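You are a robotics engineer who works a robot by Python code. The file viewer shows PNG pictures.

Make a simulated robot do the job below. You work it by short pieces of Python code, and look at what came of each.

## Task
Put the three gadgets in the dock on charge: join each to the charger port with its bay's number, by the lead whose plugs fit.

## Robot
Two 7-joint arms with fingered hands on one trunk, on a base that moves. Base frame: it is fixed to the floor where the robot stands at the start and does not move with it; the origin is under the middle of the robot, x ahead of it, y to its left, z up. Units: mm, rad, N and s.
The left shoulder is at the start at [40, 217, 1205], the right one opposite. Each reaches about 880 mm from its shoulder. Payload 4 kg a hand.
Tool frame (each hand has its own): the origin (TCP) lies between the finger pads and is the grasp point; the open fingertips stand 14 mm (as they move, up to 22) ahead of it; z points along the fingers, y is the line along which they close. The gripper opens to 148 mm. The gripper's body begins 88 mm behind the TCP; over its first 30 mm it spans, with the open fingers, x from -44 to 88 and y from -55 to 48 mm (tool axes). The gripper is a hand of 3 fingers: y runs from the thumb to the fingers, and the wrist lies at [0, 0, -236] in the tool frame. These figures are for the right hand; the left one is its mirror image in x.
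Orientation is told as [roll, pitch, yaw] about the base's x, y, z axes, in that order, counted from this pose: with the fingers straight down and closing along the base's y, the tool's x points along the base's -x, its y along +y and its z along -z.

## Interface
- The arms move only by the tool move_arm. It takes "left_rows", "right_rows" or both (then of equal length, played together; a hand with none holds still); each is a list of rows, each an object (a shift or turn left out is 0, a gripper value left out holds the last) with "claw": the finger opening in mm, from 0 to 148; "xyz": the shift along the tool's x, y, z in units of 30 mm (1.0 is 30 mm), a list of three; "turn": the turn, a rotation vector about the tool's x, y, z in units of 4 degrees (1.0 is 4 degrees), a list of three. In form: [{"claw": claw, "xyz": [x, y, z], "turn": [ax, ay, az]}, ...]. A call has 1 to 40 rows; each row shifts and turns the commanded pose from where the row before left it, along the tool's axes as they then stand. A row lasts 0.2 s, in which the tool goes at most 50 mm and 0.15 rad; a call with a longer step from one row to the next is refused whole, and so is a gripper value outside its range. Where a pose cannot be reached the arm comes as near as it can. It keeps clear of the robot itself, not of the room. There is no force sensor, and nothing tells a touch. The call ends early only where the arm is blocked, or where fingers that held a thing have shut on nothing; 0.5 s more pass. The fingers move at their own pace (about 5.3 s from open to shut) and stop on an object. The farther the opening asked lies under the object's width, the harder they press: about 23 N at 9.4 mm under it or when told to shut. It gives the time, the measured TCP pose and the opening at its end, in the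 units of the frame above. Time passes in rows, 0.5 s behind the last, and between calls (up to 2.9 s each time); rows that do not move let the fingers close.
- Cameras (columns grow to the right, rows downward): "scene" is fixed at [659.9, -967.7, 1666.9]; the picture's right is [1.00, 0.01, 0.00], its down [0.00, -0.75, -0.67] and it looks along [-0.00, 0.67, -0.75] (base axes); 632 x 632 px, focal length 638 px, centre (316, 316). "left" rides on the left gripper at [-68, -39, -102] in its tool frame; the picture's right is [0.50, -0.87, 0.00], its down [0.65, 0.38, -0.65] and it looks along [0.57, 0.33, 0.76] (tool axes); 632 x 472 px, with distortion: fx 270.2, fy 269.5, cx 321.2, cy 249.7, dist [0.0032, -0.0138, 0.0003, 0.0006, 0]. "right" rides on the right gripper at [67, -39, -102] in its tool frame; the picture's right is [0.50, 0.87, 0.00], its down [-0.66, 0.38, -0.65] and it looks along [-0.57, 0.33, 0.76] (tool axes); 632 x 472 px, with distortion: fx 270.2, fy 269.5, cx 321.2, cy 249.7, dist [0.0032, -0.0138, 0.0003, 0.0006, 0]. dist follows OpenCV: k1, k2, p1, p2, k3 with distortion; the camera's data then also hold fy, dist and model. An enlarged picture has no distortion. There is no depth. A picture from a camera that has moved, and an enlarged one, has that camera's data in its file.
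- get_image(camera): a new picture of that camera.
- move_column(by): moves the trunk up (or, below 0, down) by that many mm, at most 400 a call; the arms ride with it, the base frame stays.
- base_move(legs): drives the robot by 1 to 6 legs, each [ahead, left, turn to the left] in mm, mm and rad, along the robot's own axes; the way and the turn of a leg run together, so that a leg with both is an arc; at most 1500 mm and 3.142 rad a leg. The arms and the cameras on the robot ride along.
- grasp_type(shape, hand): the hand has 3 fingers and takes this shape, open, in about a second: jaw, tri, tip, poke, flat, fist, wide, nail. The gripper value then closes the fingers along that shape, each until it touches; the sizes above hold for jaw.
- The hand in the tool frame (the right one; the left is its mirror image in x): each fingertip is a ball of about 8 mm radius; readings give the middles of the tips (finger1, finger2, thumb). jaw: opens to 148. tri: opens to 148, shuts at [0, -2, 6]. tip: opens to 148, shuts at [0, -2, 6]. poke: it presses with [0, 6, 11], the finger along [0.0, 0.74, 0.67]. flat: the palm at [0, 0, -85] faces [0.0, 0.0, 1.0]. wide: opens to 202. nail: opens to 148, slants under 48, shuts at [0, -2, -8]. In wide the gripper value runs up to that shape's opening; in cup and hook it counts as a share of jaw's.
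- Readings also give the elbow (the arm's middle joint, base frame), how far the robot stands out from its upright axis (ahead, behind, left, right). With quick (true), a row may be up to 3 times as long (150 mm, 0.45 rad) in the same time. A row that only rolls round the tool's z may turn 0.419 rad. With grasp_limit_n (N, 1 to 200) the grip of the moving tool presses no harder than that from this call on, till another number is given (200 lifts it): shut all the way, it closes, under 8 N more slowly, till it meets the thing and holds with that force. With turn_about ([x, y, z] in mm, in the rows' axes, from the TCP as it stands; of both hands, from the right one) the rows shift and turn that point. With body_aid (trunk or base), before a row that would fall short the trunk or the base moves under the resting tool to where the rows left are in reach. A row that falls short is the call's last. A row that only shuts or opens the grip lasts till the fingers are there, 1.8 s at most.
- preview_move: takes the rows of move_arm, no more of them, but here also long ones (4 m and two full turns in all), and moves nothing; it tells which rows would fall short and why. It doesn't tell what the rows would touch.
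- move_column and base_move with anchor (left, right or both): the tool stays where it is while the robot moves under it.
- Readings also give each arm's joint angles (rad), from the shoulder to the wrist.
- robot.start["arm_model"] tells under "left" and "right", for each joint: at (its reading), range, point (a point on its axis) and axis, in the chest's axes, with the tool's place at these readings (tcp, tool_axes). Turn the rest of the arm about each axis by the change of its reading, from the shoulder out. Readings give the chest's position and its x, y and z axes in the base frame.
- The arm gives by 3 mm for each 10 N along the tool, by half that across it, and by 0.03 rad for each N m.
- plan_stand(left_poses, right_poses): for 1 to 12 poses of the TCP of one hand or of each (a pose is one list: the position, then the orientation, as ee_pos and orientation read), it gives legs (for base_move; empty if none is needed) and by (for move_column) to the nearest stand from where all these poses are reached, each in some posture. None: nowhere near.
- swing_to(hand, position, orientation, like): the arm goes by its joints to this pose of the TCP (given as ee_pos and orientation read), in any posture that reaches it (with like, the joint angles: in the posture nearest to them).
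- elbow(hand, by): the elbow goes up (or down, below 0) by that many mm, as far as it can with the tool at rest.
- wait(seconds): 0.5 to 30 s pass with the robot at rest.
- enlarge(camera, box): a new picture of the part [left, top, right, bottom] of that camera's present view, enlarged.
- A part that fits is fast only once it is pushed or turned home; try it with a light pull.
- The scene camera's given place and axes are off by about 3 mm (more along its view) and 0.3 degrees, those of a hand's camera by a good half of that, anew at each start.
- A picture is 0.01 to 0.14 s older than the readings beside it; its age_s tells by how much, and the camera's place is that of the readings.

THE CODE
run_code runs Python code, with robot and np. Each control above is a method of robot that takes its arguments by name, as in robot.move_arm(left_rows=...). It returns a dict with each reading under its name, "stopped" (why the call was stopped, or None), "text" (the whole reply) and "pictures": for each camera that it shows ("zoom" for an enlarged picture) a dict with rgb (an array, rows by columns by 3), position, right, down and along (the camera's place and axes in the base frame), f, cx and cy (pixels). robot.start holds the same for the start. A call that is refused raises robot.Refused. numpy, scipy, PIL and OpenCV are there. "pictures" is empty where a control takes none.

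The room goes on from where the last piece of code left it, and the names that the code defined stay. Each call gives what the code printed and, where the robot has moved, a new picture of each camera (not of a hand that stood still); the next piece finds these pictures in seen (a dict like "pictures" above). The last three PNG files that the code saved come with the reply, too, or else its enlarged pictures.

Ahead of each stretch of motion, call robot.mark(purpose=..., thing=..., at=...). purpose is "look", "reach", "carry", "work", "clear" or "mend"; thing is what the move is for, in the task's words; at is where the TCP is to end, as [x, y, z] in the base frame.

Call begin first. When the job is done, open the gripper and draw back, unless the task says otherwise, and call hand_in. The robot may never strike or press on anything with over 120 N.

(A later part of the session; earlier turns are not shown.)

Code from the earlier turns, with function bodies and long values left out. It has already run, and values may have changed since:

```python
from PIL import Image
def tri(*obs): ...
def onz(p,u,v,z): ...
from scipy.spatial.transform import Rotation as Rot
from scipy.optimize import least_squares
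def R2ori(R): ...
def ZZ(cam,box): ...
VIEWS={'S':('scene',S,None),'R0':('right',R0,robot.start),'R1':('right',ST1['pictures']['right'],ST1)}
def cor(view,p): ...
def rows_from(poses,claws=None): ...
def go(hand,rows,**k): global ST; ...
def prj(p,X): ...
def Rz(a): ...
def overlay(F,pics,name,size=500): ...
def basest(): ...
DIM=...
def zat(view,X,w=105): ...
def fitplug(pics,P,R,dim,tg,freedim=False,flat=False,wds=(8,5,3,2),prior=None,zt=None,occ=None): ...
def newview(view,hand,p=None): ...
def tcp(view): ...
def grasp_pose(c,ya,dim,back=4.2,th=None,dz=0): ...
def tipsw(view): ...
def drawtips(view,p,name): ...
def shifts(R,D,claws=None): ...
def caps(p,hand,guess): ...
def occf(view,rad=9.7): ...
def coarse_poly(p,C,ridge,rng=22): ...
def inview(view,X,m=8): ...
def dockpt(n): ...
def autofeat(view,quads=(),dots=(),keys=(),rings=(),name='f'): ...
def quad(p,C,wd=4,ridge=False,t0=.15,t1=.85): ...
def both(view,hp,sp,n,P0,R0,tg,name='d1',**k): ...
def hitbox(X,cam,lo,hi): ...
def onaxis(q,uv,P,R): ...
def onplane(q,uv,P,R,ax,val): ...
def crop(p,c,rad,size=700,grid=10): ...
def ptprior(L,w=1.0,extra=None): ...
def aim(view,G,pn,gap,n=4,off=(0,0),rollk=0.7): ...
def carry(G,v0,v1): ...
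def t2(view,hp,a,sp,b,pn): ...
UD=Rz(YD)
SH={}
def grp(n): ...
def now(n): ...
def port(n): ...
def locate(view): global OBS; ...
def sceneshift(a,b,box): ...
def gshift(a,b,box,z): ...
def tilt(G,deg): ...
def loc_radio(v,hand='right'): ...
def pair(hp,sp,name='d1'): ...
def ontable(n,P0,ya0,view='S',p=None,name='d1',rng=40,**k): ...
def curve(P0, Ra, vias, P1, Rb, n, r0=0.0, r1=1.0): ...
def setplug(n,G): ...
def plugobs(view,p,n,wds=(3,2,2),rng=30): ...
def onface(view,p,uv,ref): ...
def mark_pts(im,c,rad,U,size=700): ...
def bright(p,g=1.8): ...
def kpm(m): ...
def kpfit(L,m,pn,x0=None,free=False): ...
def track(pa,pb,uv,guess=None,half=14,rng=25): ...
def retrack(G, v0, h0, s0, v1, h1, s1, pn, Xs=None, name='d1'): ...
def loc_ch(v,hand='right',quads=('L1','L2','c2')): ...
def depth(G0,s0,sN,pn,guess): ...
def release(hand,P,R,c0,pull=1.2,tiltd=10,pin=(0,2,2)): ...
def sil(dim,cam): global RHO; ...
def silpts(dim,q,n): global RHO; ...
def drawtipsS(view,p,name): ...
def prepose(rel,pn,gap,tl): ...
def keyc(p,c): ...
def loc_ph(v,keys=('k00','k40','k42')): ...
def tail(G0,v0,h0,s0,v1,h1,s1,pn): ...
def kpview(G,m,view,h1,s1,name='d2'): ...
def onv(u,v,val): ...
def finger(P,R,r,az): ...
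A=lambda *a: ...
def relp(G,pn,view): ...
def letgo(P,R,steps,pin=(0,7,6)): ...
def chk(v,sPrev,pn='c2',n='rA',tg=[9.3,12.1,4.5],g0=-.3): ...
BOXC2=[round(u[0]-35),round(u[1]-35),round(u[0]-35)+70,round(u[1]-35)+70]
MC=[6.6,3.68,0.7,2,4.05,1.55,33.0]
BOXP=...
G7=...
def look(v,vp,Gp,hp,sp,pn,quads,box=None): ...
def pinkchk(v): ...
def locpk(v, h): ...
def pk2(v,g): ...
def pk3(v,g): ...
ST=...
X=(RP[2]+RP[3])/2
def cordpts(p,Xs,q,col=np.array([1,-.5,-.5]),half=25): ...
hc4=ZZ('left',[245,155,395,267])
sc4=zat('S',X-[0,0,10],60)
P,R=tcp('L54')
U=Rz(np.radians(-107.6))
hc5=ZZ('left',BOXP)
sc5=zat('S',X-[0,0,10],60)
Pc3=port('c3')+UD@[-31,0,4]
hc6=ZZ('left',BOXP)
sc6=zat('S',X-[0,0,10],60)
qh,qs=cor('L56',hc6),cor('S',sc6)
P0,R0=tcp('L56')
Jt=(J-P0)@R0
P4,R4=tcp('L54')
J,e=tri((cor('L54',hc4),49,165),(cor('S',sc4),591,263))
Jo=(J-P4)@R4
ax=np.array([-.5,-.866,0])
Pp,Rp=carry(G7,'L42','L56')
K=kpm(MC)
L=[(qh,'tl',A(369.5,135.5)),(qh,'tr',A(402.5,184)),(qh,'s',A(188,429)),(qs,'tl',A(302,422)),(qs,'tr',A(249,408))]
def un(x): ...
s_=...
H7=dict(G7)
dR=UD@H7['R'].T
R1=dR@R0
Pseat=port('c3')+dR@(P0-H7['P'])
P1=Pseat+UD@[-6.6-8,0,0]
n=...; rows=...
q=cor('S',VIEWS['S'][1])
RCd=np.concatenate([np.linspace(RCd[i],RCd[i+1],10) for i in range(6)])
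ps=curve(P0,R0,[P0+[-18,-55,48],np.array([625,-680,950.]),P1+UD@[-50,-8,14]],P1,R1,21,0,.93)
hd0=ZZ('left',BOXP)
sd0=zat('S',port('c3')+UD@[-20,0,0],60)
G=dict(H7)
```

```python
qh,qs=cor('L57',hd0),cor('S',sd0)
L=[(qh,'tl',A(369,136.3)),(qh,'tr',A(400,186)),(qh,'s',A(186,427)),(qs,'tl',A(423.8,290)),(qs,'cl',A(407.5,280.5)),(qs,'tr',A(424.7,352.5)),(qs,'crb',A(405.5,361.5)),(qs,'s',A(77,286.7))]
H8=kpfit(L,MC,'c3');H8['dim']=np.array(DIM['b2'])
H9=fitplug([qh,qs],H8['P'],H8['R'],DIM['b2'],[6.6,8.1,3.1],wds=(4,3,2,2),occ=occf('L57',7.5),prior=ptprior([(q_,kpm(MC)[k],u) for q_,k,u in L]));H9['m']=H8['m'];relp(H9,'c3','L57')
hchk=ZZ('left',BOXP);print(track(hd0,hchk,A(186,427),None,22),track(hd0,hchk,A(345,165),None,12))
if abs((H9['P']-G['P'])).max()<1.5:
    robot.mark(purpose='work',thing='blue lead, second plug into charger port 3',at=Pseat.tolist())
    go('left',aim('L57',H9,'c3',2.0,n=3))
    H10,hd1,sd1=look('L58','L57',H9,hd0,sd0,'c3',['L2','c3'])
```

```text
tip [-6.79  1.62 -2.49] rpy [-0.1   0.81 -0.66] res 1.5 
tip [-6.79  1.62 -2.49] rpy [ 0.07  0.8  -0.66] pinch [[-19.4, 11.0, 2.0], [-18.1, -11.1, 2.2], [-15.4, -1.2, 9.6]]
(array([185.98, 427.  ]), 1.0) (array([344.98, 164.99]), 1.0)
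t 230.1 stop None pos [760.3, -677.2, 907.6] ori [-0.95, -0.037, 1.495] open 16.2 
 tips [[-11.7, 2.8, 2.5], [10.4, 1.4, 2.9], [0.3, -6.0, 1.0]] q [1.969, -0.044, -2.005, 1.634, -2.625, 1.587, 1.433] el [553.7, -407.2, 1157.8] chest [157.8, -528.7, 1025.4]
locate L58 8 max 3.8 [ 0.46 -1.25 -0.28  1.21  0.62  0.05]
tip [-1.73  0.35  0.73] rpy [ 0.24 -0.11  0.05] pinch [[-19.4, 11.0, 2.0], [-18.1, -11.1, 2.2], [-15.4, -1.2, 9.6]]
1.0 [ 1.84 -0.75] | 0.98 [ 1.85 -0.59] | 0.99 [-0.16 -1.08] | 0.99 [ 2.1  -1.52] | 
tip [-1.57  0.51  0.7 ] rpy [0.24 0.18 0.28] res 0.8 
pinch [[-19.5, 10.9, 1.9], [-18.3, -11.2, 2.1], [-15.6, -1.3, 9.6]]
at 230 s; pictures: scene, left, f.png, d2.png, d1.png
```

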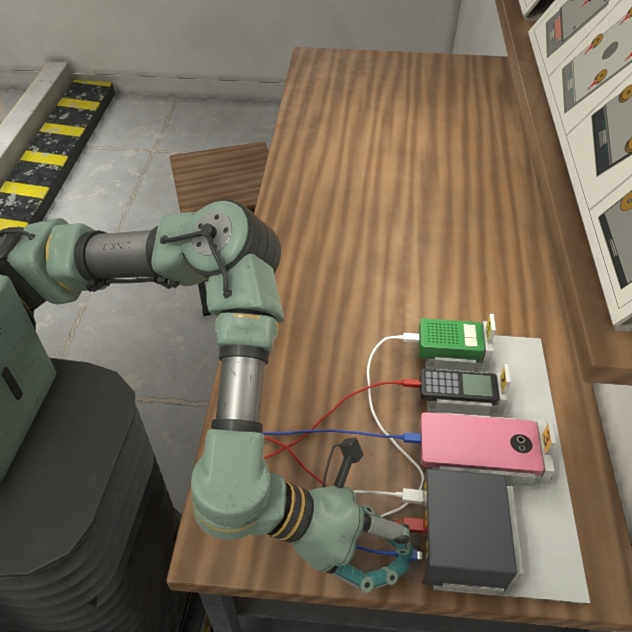

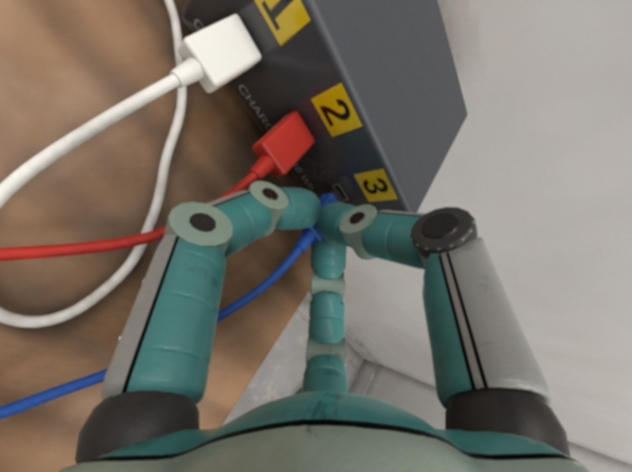

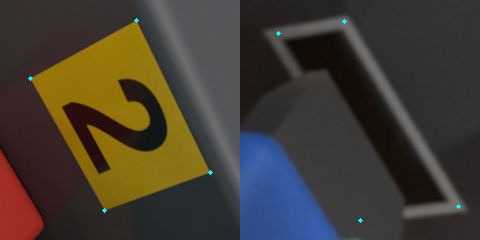

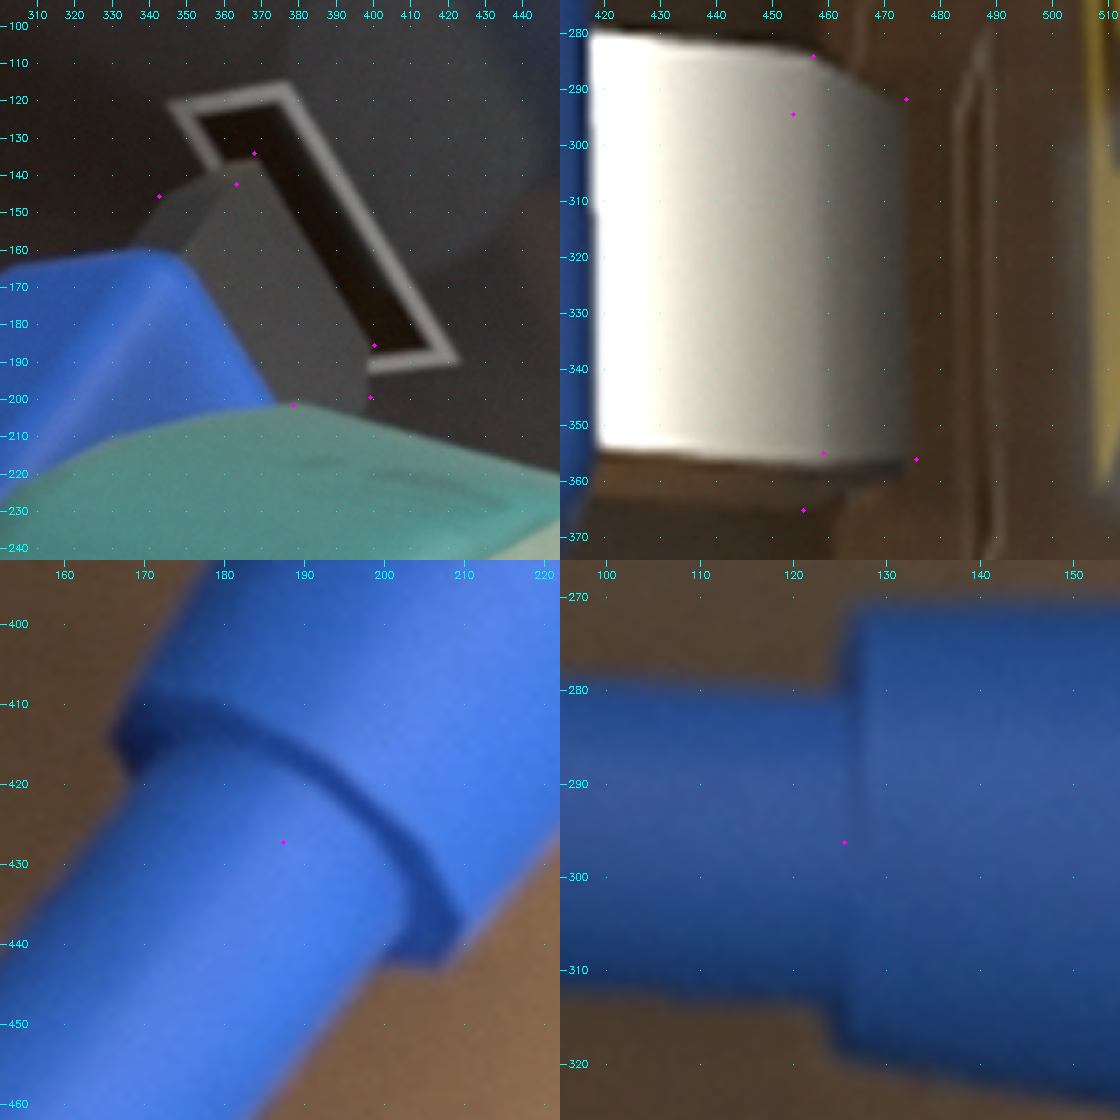

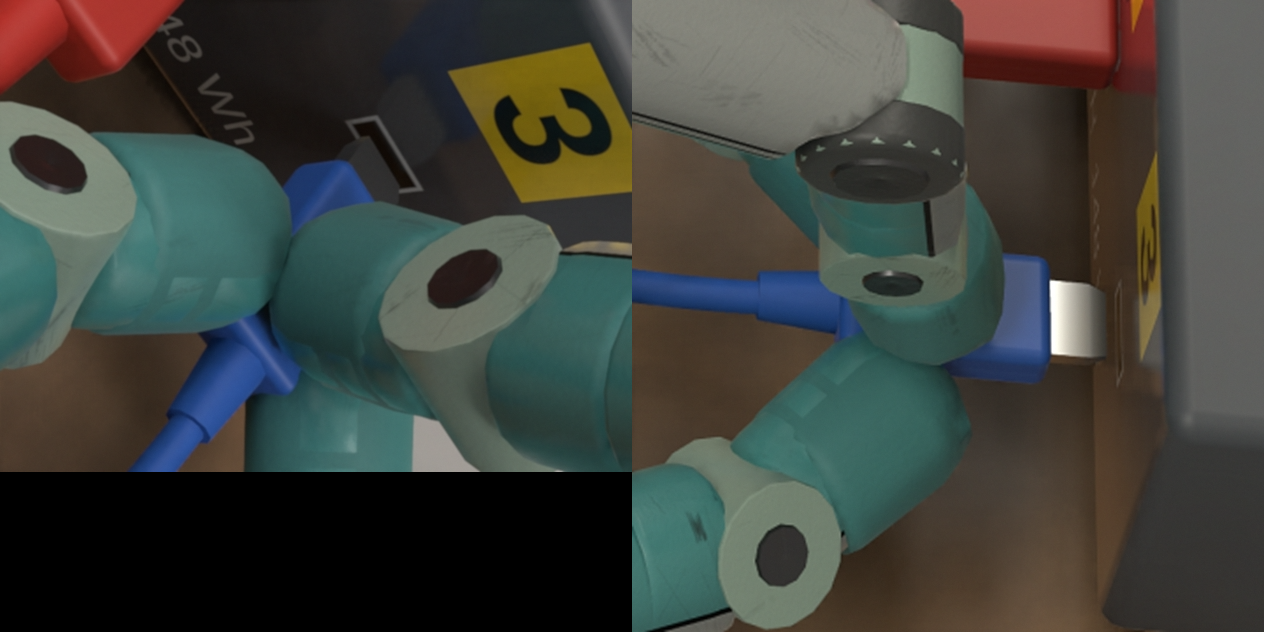

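```python
newview('L58','left');autofeat('L58',quads=['L2','L3'],name=None);locate('L58')
qh,qs=cor('L58',hd1),cor('S',sd1)
L=[(qh,'tl',A(369,135.3)),(qh,'tr',A(399.7,185)),(qh,'s',A(187.8,426.2)),(qs,'tl',A(473.7,293)),(qs,'cl',A(457.3,283.5)),(qs,'tr',A(475.3,356)),(qs,'crb',A(456,365)),(qs,'s',A(125,295))]
H10=kpfit(L,MC,'c3');H10['dim']=np.array(DIM['b2']);relp(H10,'c3','L58')
Cq=np.array([now('c3%d'%i) for i in range(4)]);Gt=H10['P']+UD@[1.6+2,0,0];Xs=np.vstack([Cq,[Gt+H10['R']@K[k] for k in('cl','cr','clb','crb')]])
c=A(385,155);a=mark_pts(crop(bright(hd1,1.5),c,55,560),c,55,prj(qh,Xs),560)
c=A(480,330);b=mark_pts(crop(bright(sd1,1.5),c,65,560),c,65,prj(qs,Xs),560)
Image.fromarray(np.hstack([a,b])).save('d1.png')
```

```text
locate L58 8 max 0.8 [ 0.47 -1.21 -0.42  0.91  0.13  0.67]
tip [-1.6   0.47  0.7 ] rpy [0.68 0.27 0.08] res 1.4 
tip [-1.6   0.47  0.7 ] rpy [0.68 0.27 0.08] pinch [[-19.6, 11.0, 1.9], [-18.4, -11.2, 2.2], [-15.7, -1.2, 9.6]]
at 230 s; pictures: d1.png
```

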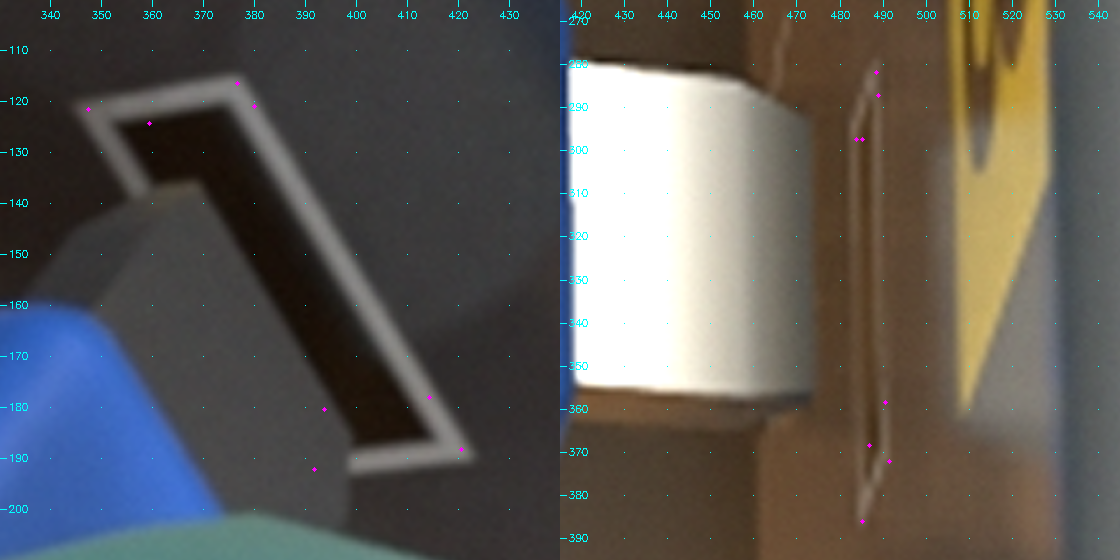

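```python
P,R=tcp('L58');C30=port('c3').copy();SHc=SH['ch'].copy()
go('left',shifts(R,[UD@[.2,-.5,-.8],UD@[1.3,0,-.1],UD@[1.5,0,0],UD@[1.5,0,0],UD@[1.2,0,0]]))
def c3chk(v):
    newview(v,'left');h=ZZ('left',BOXP);s_=zat('S',C30+UD@[-20,0,0],60);pair(h,s_)
    d=gshift(sd1,s_,[490,400,600,520],920);SH['ch']=SHc+d;print('charger',d@UD)
    autofeat(v,quads=['L2'],name=None);locate(v)
    tail(H10,'L58',hd1,sd1,v,h,s_,'c3');print('red plug corner px',track(sd1,s_,A(470,75),None,14,15));return h,s_
hd2,sd2=c3chk('L59')
```

```text
t 231.3 stop None pos [763.0, -679.9, 907.5] ori [-0.947, -0.036, 1.495] open 16.2 
 tips [[-11.7, 2.8, 2.5], [10.4, 1.4, 2.9], [0.3, -6.0, 1.0]] q [1.963, -0.049, -2.004, 1.611, -2.62, 1.578, 1.422] el [554.4, -408.6, 1153.5] chest [155.8, -528.7, 1024.6]
charger [-0.16 -0.21  0.  ]
locate L59 4 max 0.6 [ 0.61 -0.22  0.21  0.43 -0.07  0.74]
gap 5.88 tail side -2.06 up 0.78 res 0.13 0.99 0.98 pinch [-18.46  -2.     2.47] tcp [-19.42  -2.77   5.73]
red plug corner px (array([469.68,  74.84]), 0.97)
at 231 s; pictures: scene, d1.png
```

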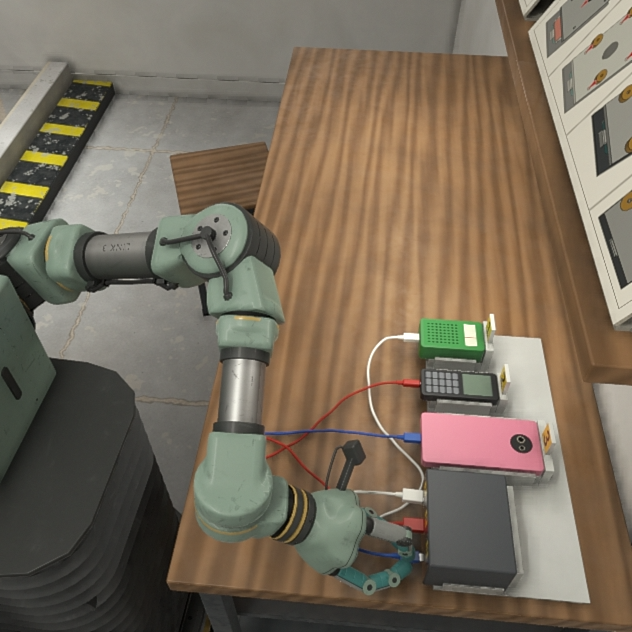

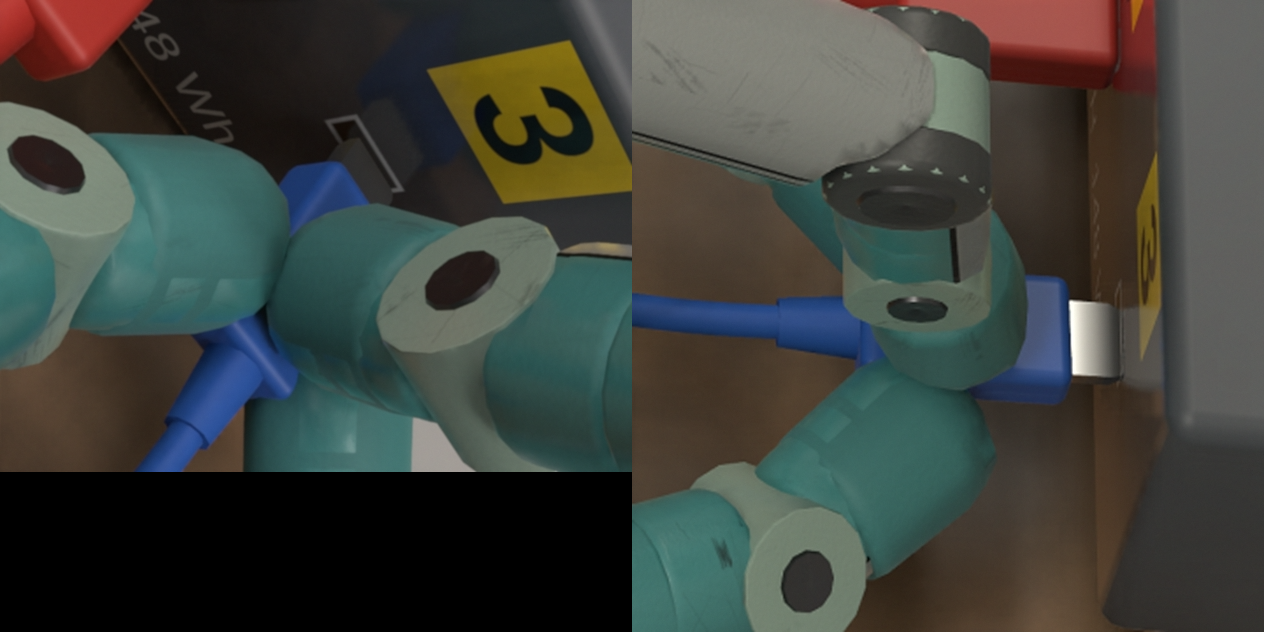

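```python
SH['ch']=SHc.copy();newview('L59','left');autofeat('L59',quads=['L2','L3'],name=None);locate('L59')
H11=retrack(H10,'L58',hd1,sd1,'L59',hd2,sd2,'c3',Xs=[[-33,0,0],[-.4,5.8,1.5]],name=None);kpview(H11,MC,'L59',hd2,sd2)
```

```text
locate L59 8 max 0.9 [ 0.57 -0.42  0.1   0.56  0.04  0.9 ]
0.99 [-1.14  6.68] | 0.98 [-4.45  1.85] | 0.99 [-7.44  1.22] | 0.99 [-5.31 -3.39] | 
tip [ 0.67 -1.25 -0.08] rpy [0.67 1.03 1.34] res 0.8 
pinch [[-18.9, 10.9, 2.0], [-18.2, -11.2, 2.3], [-15.3, -1.3, 9.8]]
at 231 s; pictures: d2.png
```

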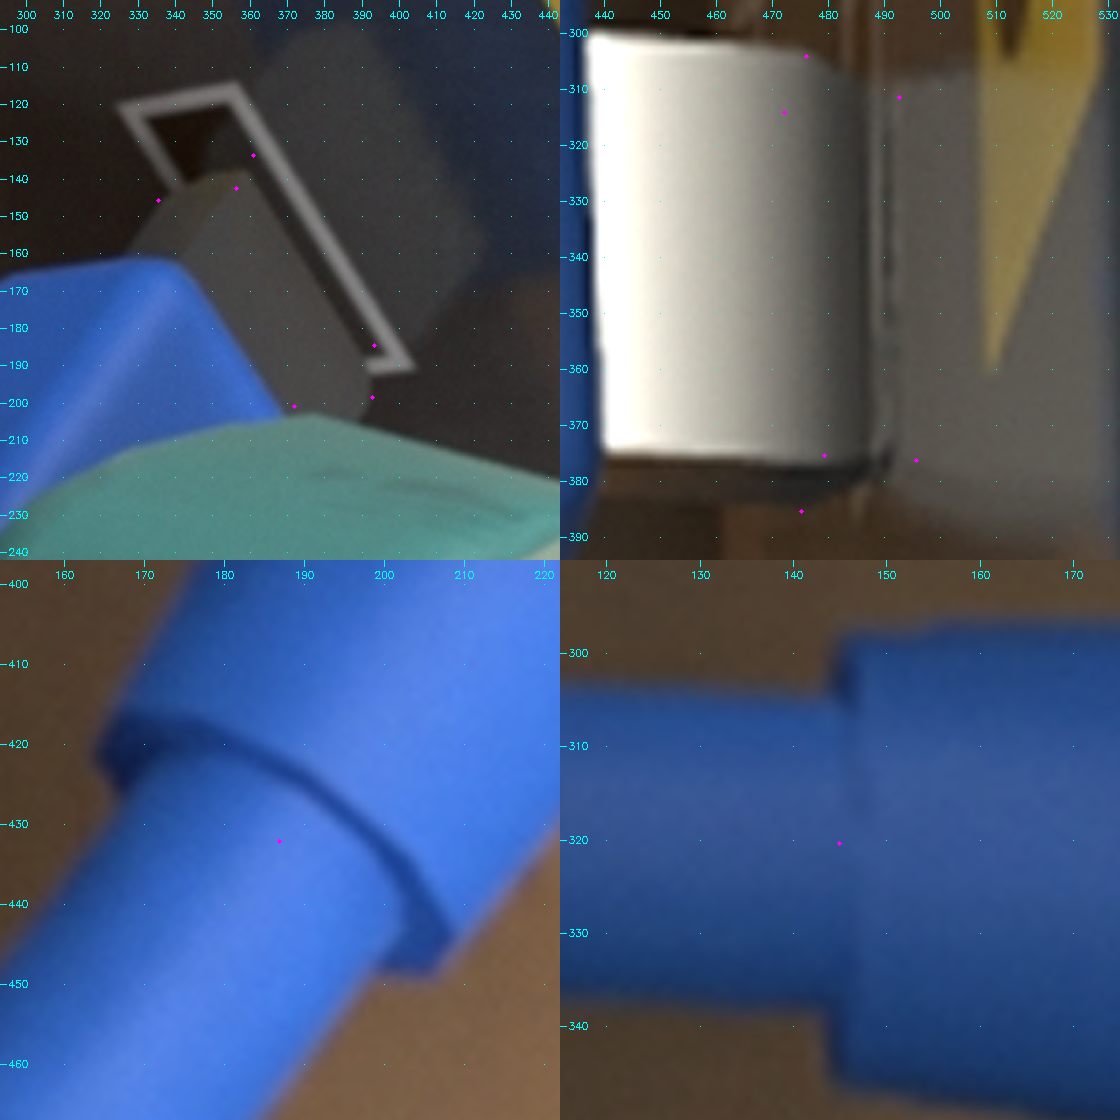

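```python
P,R=tcp('L59')
go('left',shifts(R,[UD@[-1.3,.5,-.2],UD@[0,.9,-.2]]))
def c3chk(v):
    newview(v,'left');h=ZZ('left',BOXP);s_=zat('S',C30+UD@[-20,0,0],60);pair(h,s_)
    u,c=track(sd1,s_,A(545,425),None,25,12);d=onz(cor('S',s_),*u,925)-onz(cor('S',sd1),545,425,925);SH['ch']=SHc+d;print('charger',d@UD,c)
    autofeat(v,quads=['L2'],name=None);locate(v)
    tail(H10,'L58',hd1,sd1,v,h,s_,'c3');print('red plug corner px',track(sd1,s_,A(470,75),None,14,15));return h,s_
hd3,sd3=c3chk('L60')
H12=retrack(H10,'L58',hd1,sd1,'L60',hd3,sd3,'c3',Xs=[[-33,0,0],[-.4,5.8,1.5]],name=None);kpview(H12,MC,'L60',hd3,sd3)
```

```text
t 231.9 stop None pos [764.3, -679.0, 906.5] ori [-0.949, -0.035, 1.494] open 15.3 
 tips [[-11.7, 2.8, 2.5], [10.3, 1.7, 3.8], [0.3, -6.0, 1.0]] q [1.963, -0.045, -2.004, 1.62, -2.623, 1.578, 1.424] el [554.7, -411.4, 1155.0] chest [156.2, -529.0, 1024.6]
charger [ 0.02 -0.08  0.  ] 0.97
locate L60 4 max 0.7 [ 0.82 -0.21 -0.47  0.41 -0.01  0.61]
gap 5.74 tail side -0.62 up -0.10 res 0.02 0.99 0.96 pinch [-18.42  -0.99   1.69] tcp [-19.67  -1.83   5.32]
red plug corner px (array([469.7 ,  74.88]), 0.98)
0.99 [-4.79  0.46] | 0.96 [-2.71 -2.14] | 0.99 [-0.84  2.16] | 1.0 [-2.97  0.28] | 
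tip [ 0.83 -1.11 -0.02] rpy [ 0.64 -0.09 -0.7 ] res 0.5 
pinch [[-19.4, 10.8, 2.0], [-17.4, -11.2, 1.5], [-15.3, -1.3, 9.7]]
at 232 s; pictures: scene, d1.png, d2.png
```

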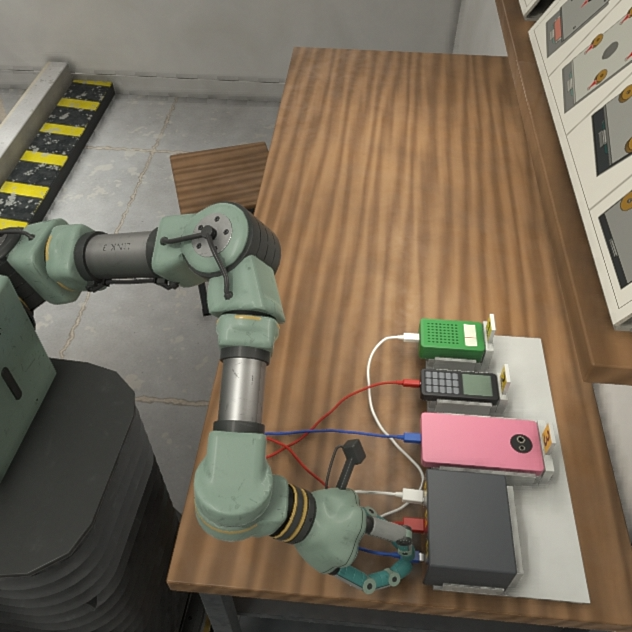

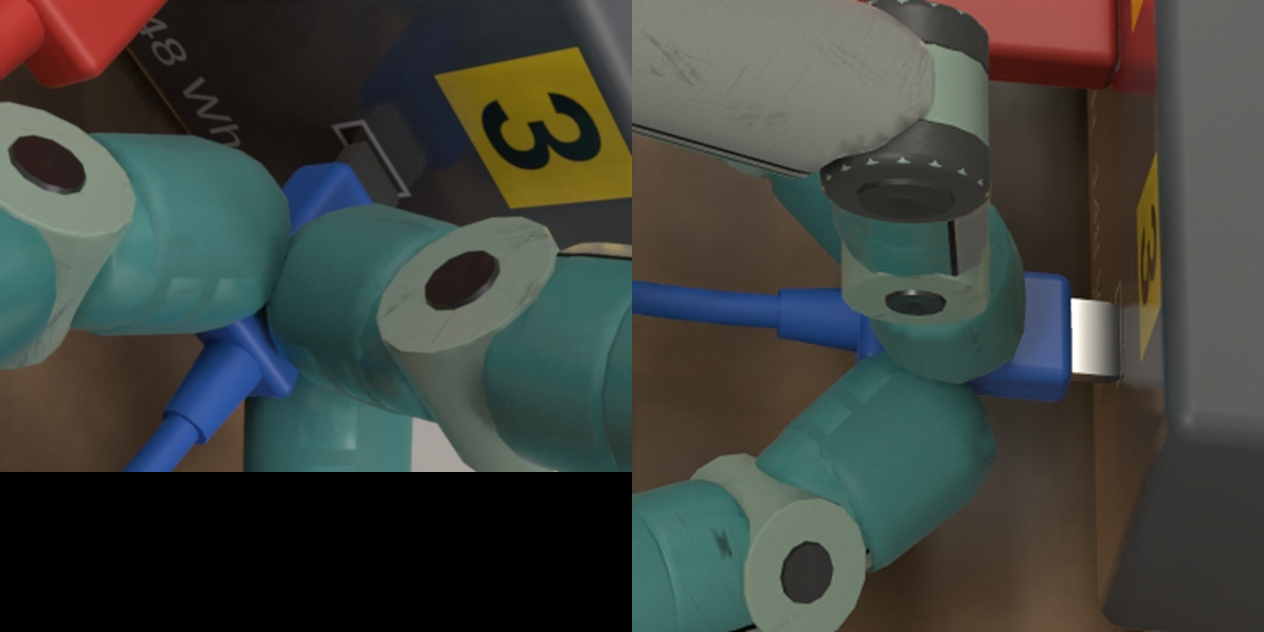

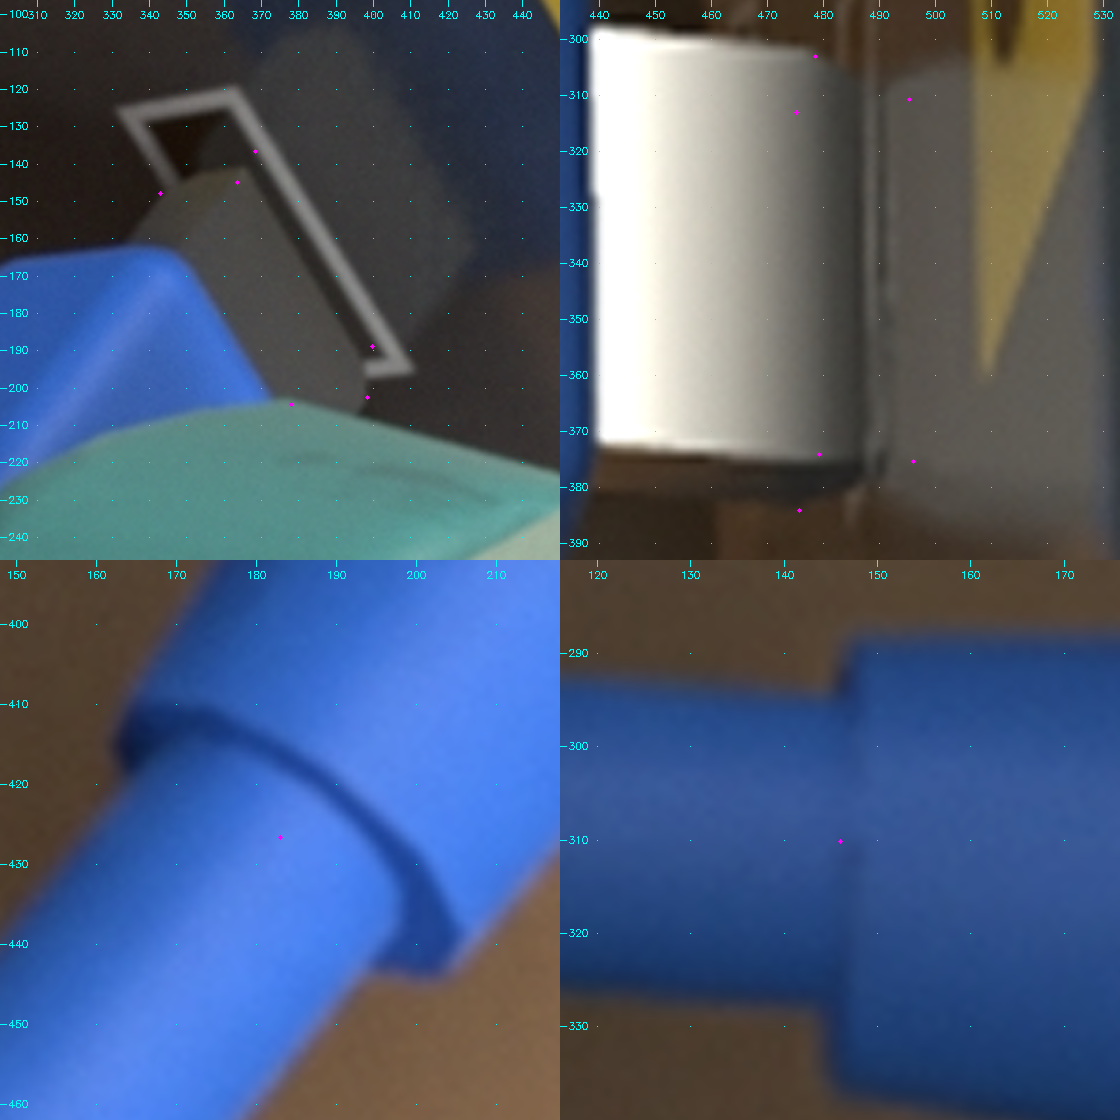

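```python
P,R=tcp('L60')
go('left',shifts(R,[UD@[-1.4,.4,0],UD@[0,.6,0]]))
hd4,sd4=c3chk('L61')
H13=retrack(H10,'L58',hd1,sd1,'L61',hd4,sd4,'c3',Xs=[[-33,0,0],[-.4,5.8,1.5]],name=None);kpview(H13,MC,'L61',hd4,sd4)
```

```text
t 232.4 stop None pos [762.1, -677.1, 906.7] ori [-0.948, -0.037, 1.493] open 15.2 
 tips [[-11.8, 2.1, 2.5], [10.3, 1.7, 3.8], [0.3, -6.0, 1.0]] q [1.965, -0.04, -2.005, 1.628, -2.628, 1.58, 1.429] el [553.8, -405.6, 1151.8] chest [156.6, -530.2, 1024.0]
charger [ 0.02 -0.11  0.  ] 0.98
locate L61 4 max 1.0 [ 0.64 -0.78  0.63  0.67  0.11  0.54]
gap 5.67 tail side 1.23 up -0.53 res 0.09 0.98 0.91 pinch [-18.8    0.43   1.78] tcp [-20.25  -0.45   5.13]
red plug corner px (array([469.75,  74.9 ]), 0.98)
0.98 [-6.19 -6.74] | 0.91 [ 2.8 -5.2] | 0.99 [7.27 3.56] | 0.99 [3.64 8.84] | 
tip [ 0.84 -0.9  -0.15] rpy [ 0.68 -0.53 -3.07] res 1.0 
pinch [[-20.0, 11.0, 2.7], [-17.5, -11.0, 1.7], [-15.7, -1.1, 9.8]]
at 232 s; pictures: scene, d1.png, d2.png
```

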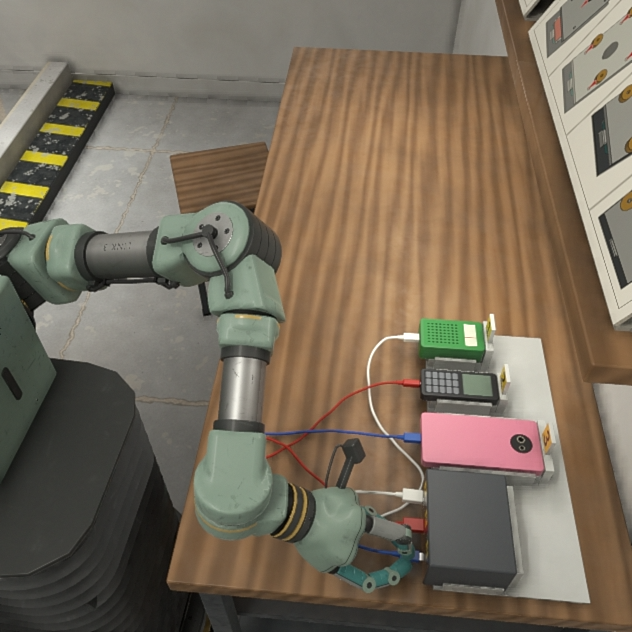

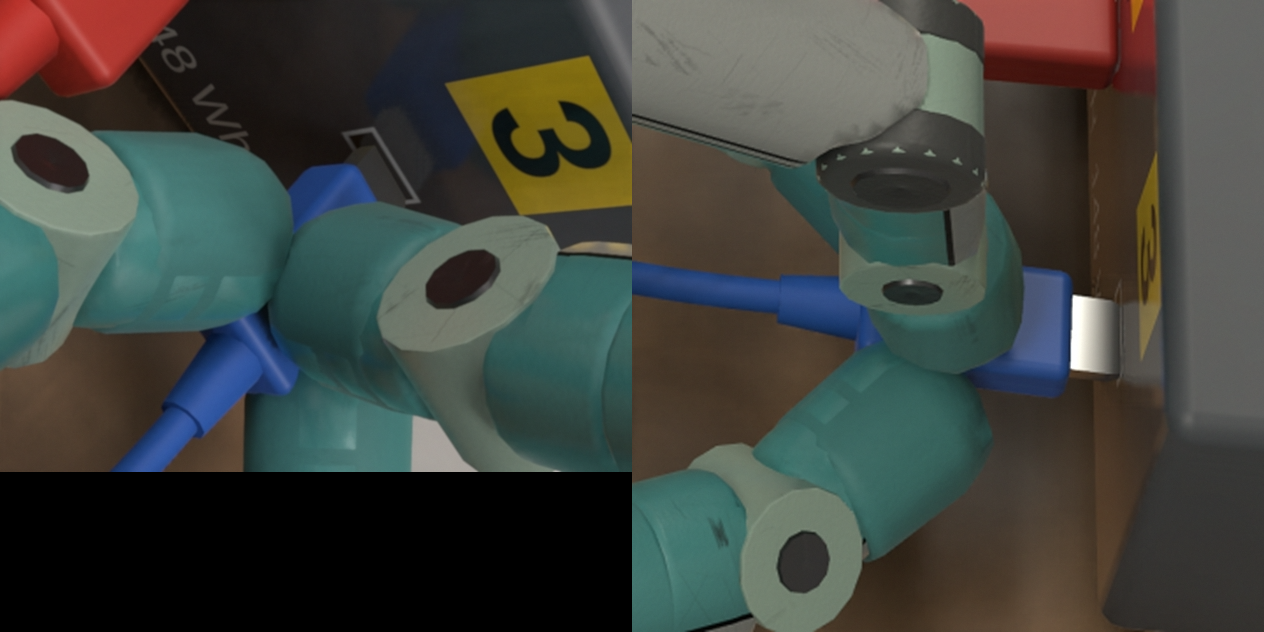

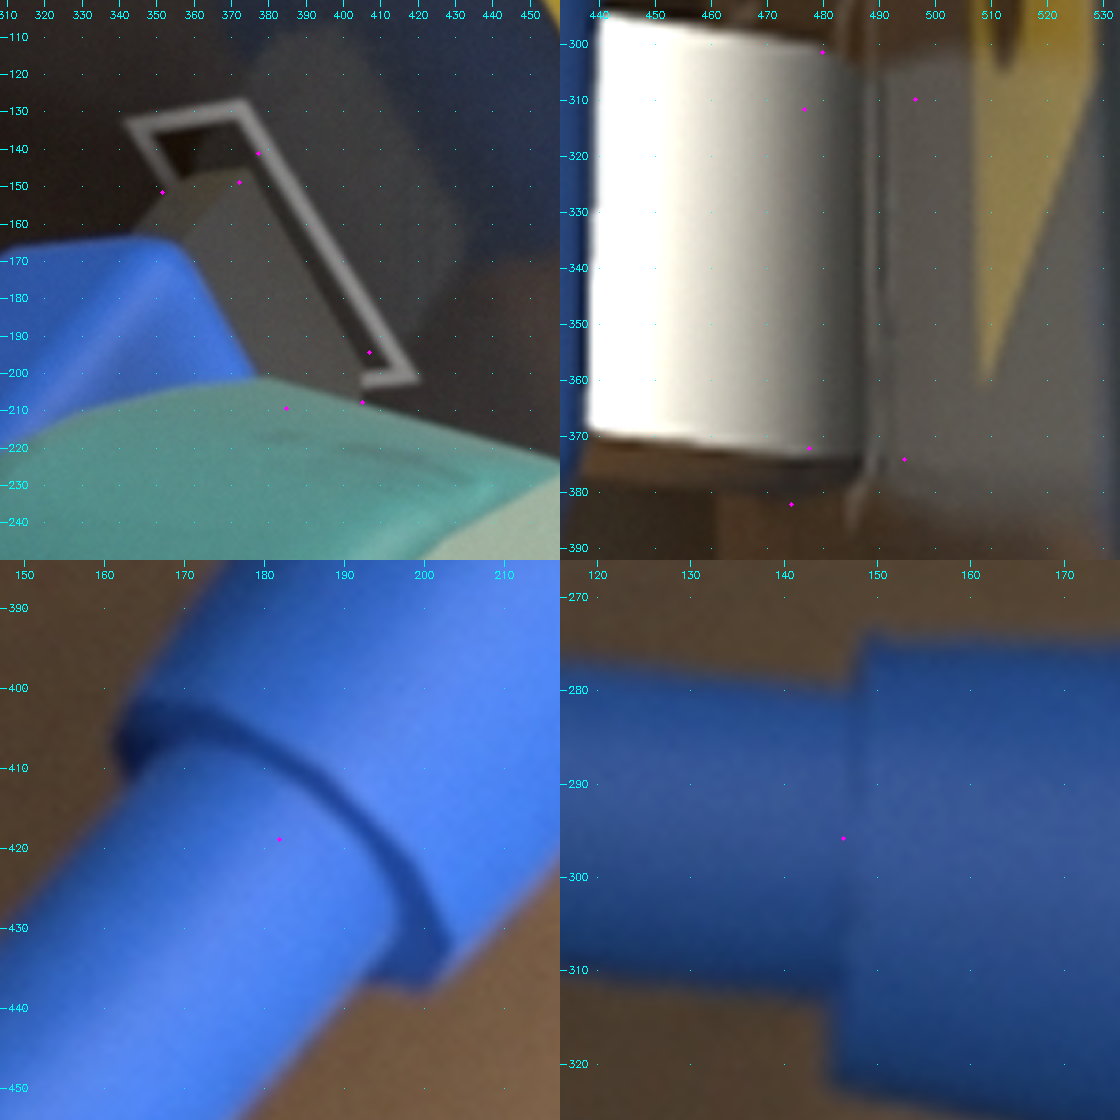

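```python
P,R=tcp('L61')
go('left',shifts(R,[UD@[-1.1,0,0]]))
hd5,sd5=c3chk('L62')
H14=retrack(H10,'L58',hd1,sd1,'L62',hd5,sd5,'c3',Xs=[[-33,0,0],[-.4,5.8,1.5]],name=None);kpview(H14,MC,'L62',hd5,sd5)
```

```text
t 233.3 stop None pos [761.3, -676.2, 907.1] ori [-0.951, -0.037, 1.496] open 12.2 
 tips [[-12.4, 2.1, 3.8], [10.3, 1.7, 3.8], [-0.2, -6.1, 2.2]] q [1.967, -0.038, -2.005, 1.635, -2.628, 1.585, 1.431] el [554.8, -405.0, 1157.4] chest [156.6, -530.1, 1024.0]
charger [0. 0. 0.] 1.0
locate L62 4 max 0.6 [ 0.98 -0.86 -0.12  0.78  0.26  0.48]
gap 5.89 tail side 2.44 up -0.23 res 0.03 0.98 0.97 pinch [-19.17   1.89   2.04] tcp [-21.15   0.69   5.75]
red plug corner px (array([469.85,  74.82]), 0.99)
0.98 [ -3.43 -14.78] | 0.97 [ 9.95 -4.11] | 0.99 [8.9  0.18] | 0.99 [10.95 13.79] | 
tip [ 0.59 -0.02 -0.14] rpy [ 0.66 -0.1  -3.56] res 1.1 
pinch [[-20.0, 11.7, 2.3], [-18.2, -11.0, 2.1], [-15.7, -0.5, 9.6]]
at 233 s; pictures: scene, left, d1.png, d2.png
```

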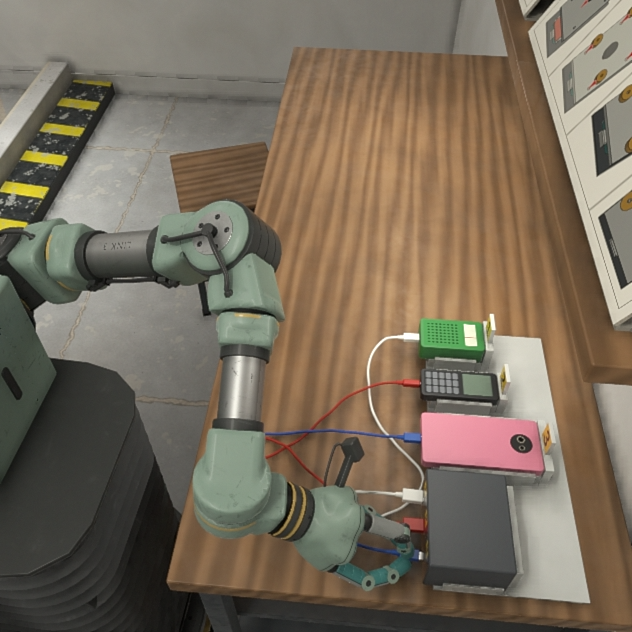

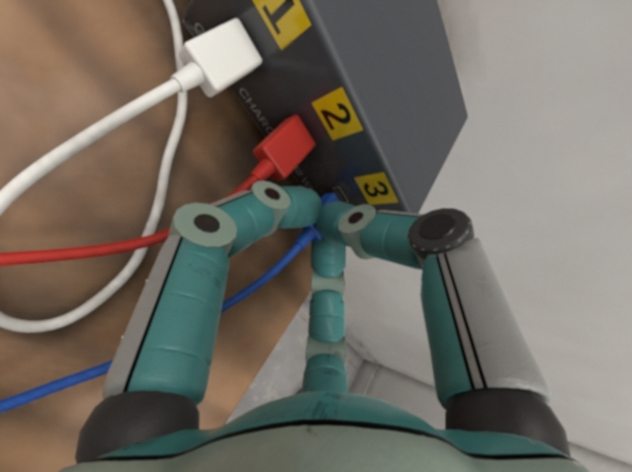

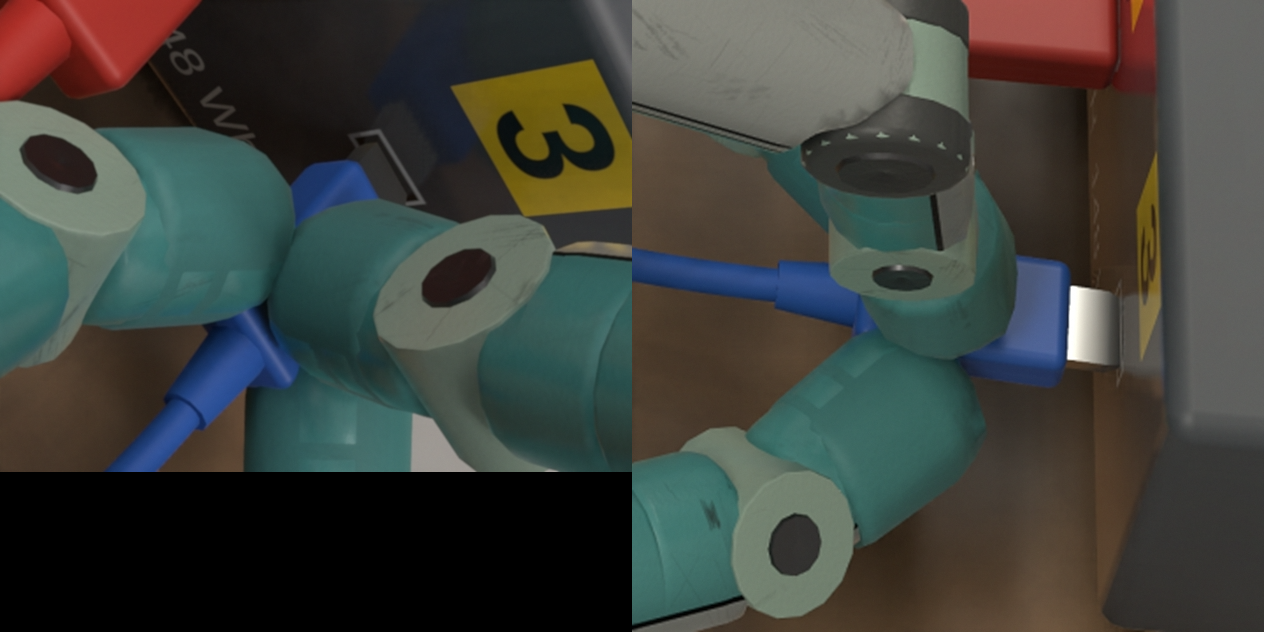

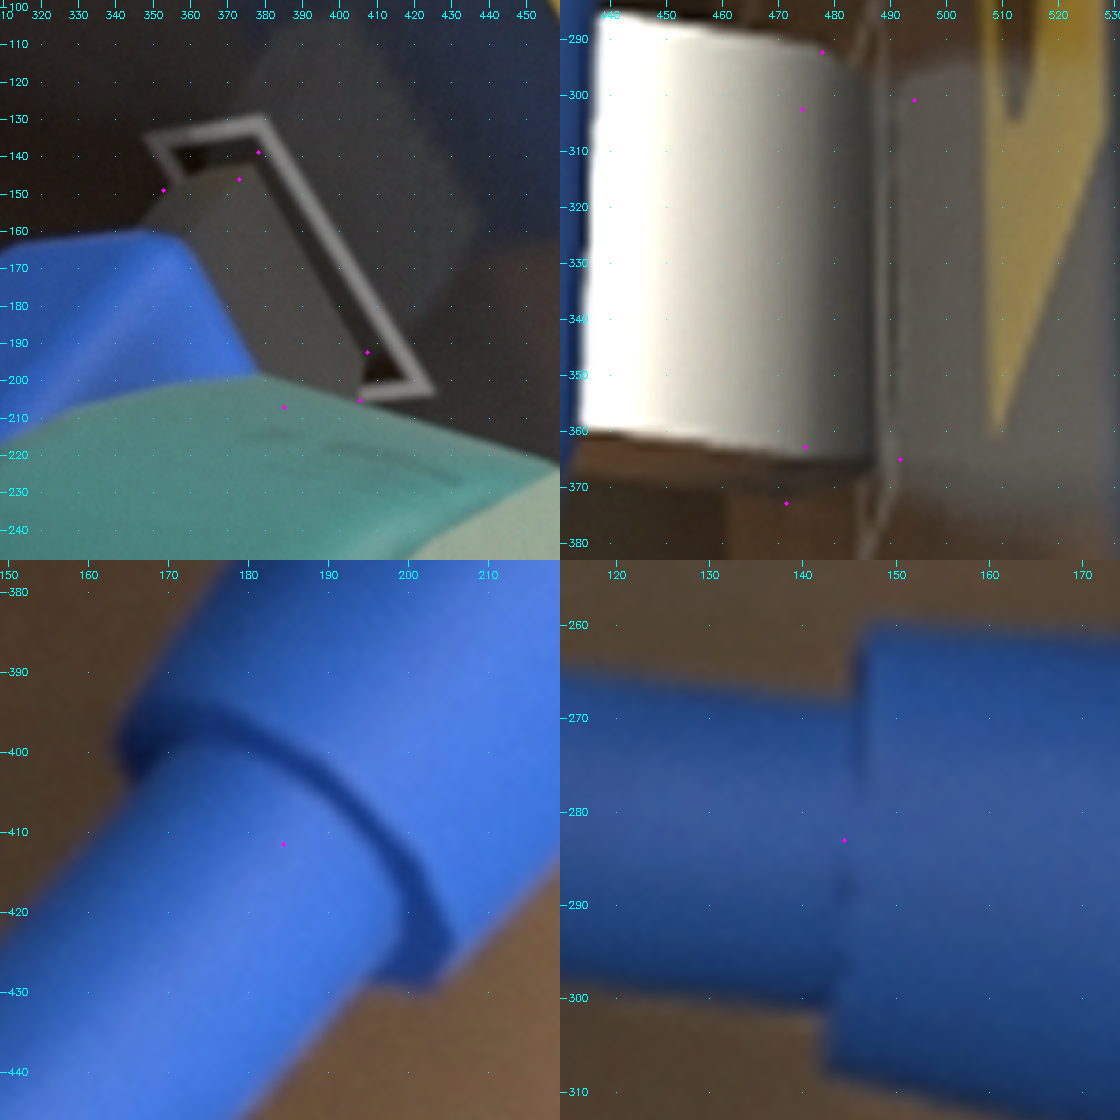

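```python
P,R=tcp('L62')
go('left',shifts(R,[UD@[1.0,.3,0],UD@[1.2,0,0],UD@[1.2,-.3,0]]))
hd6,sd6=c3chk('L63')
H15=retrack(H10,'L58',hd1,sd1,'L63',hd6,sd6,'c3',Xs=[[-33,0,0],[-.4,5.8,1.5]],name=None)
```

```text
t 234.6 stop None pos [763.1, -677.3, 908.0] ori [-0.947, -0.037, 1.496] open 8.7 
 tips [[-13.0, 5.7, 7.0], [13.2, 5.0, 6.4], [0.6, -11.8, 5.7]] q [1.963, -0.042, -2.004, 1.62, -2.623, 1.578, 1.422] el [556.8, -404.4, 1152.1] chest [156.3, -529.9, 1024.0]
charger [ 0.02 -0.09 -0.  ] 0.98
locate L63 4 max 1.1 [ 0.38 -1.27  0.72  0.93  0.04  0.41]
gap 3.15 tail side 0.61 up -4.97 res 1.96 0.82 0.97 pinch [-18.79  -0.01  -2.58] tcp [-21.11  -0.24   5.67]
red plug corner px (array([469.82,  74.28]), 0.93)
0.8 [-22.63 -25.87] | 0.92 [-10.14  26.28] | 0.95 [-17.11   7.96] | 0.84 [17.2   8.07] | 
tip [ 3.52  0.3  -2.34] rpy [ 0.74 -4.36 -0.55] res 16.9 
pinch [[-19.0, 12.6, 1.6], [-18.6, -13.6, 1.8], [-8.5, -1.3, 15.5]]
at 235 s; pictures: scene, d1.png
```

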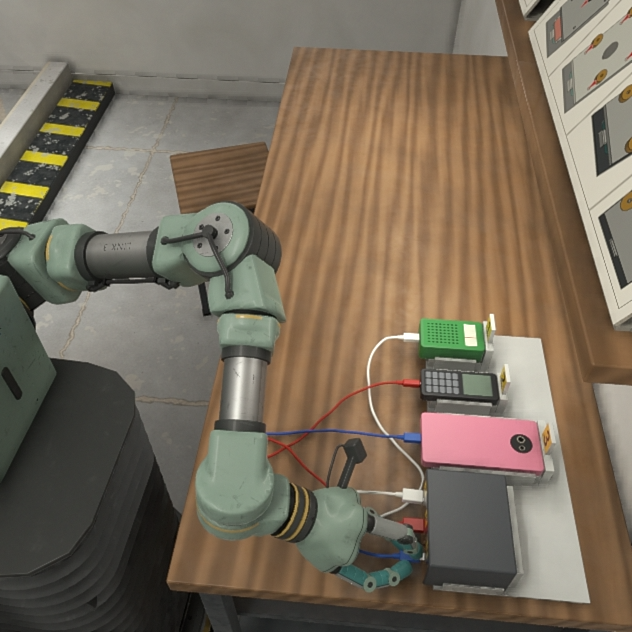

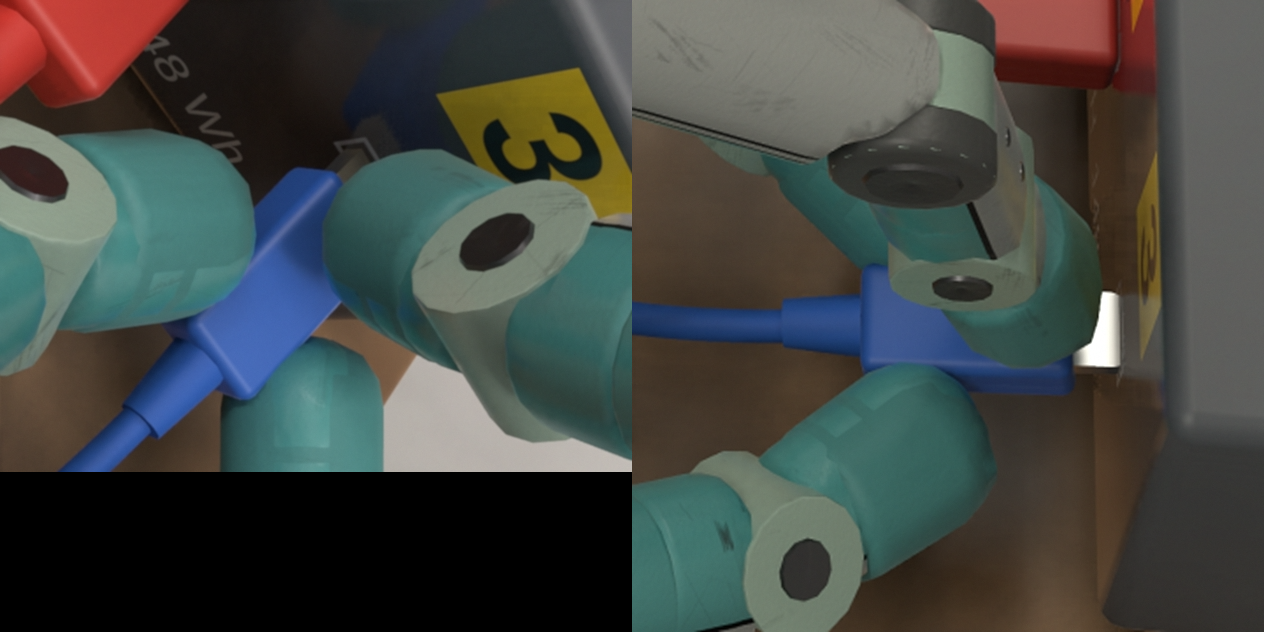

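```python
hd6=ZZ('left',BOXP);sd6=zat('S',C30+UD@[-20,0,0],60);qh,qs=cor('L63',hd6),cor('S',sd6)
L=[(qh,'s',A(140,421)),(qs,'s',A(150,324))]
Y,e=t2('L63',hd6,A(140,421),sd6,A(150,324),'c3');print(Y,e)
Rg=UD@Rot.from_euler('y',-9,degrees=True).as_matrix();Pg_=port('c3')+UD@Y+Rg[:,0]*33
H15=fitplug([qh,qs],Pg_,Rg,DIM['b2'],[6.6,8.1,3.1],wds=(8,6,4,3,2,2),occ=occf('L63',7.5),prior=ptprior([(q_,kpm(MC)[k],u) for q_,k,u in L]));H15['m']=H10['m'];relp(H15,'c3','L63');overlay(H15,[qh,qs],'d1',750);kpview(H15,MC,'L63',hd6,sd6)
```

```text
[-37.43   0.75  -7.28] 0.23
tip [ 1.65  0.01 -0.95] rpy [12.99 -9.21 -1.09] pinch [[-17.2, 12.8, -0.7], [-16.6, -12.8, 5.1], [-5.5, 2.1, 14.9]]
at 235 s; pictures: d1.png, d2.png
```

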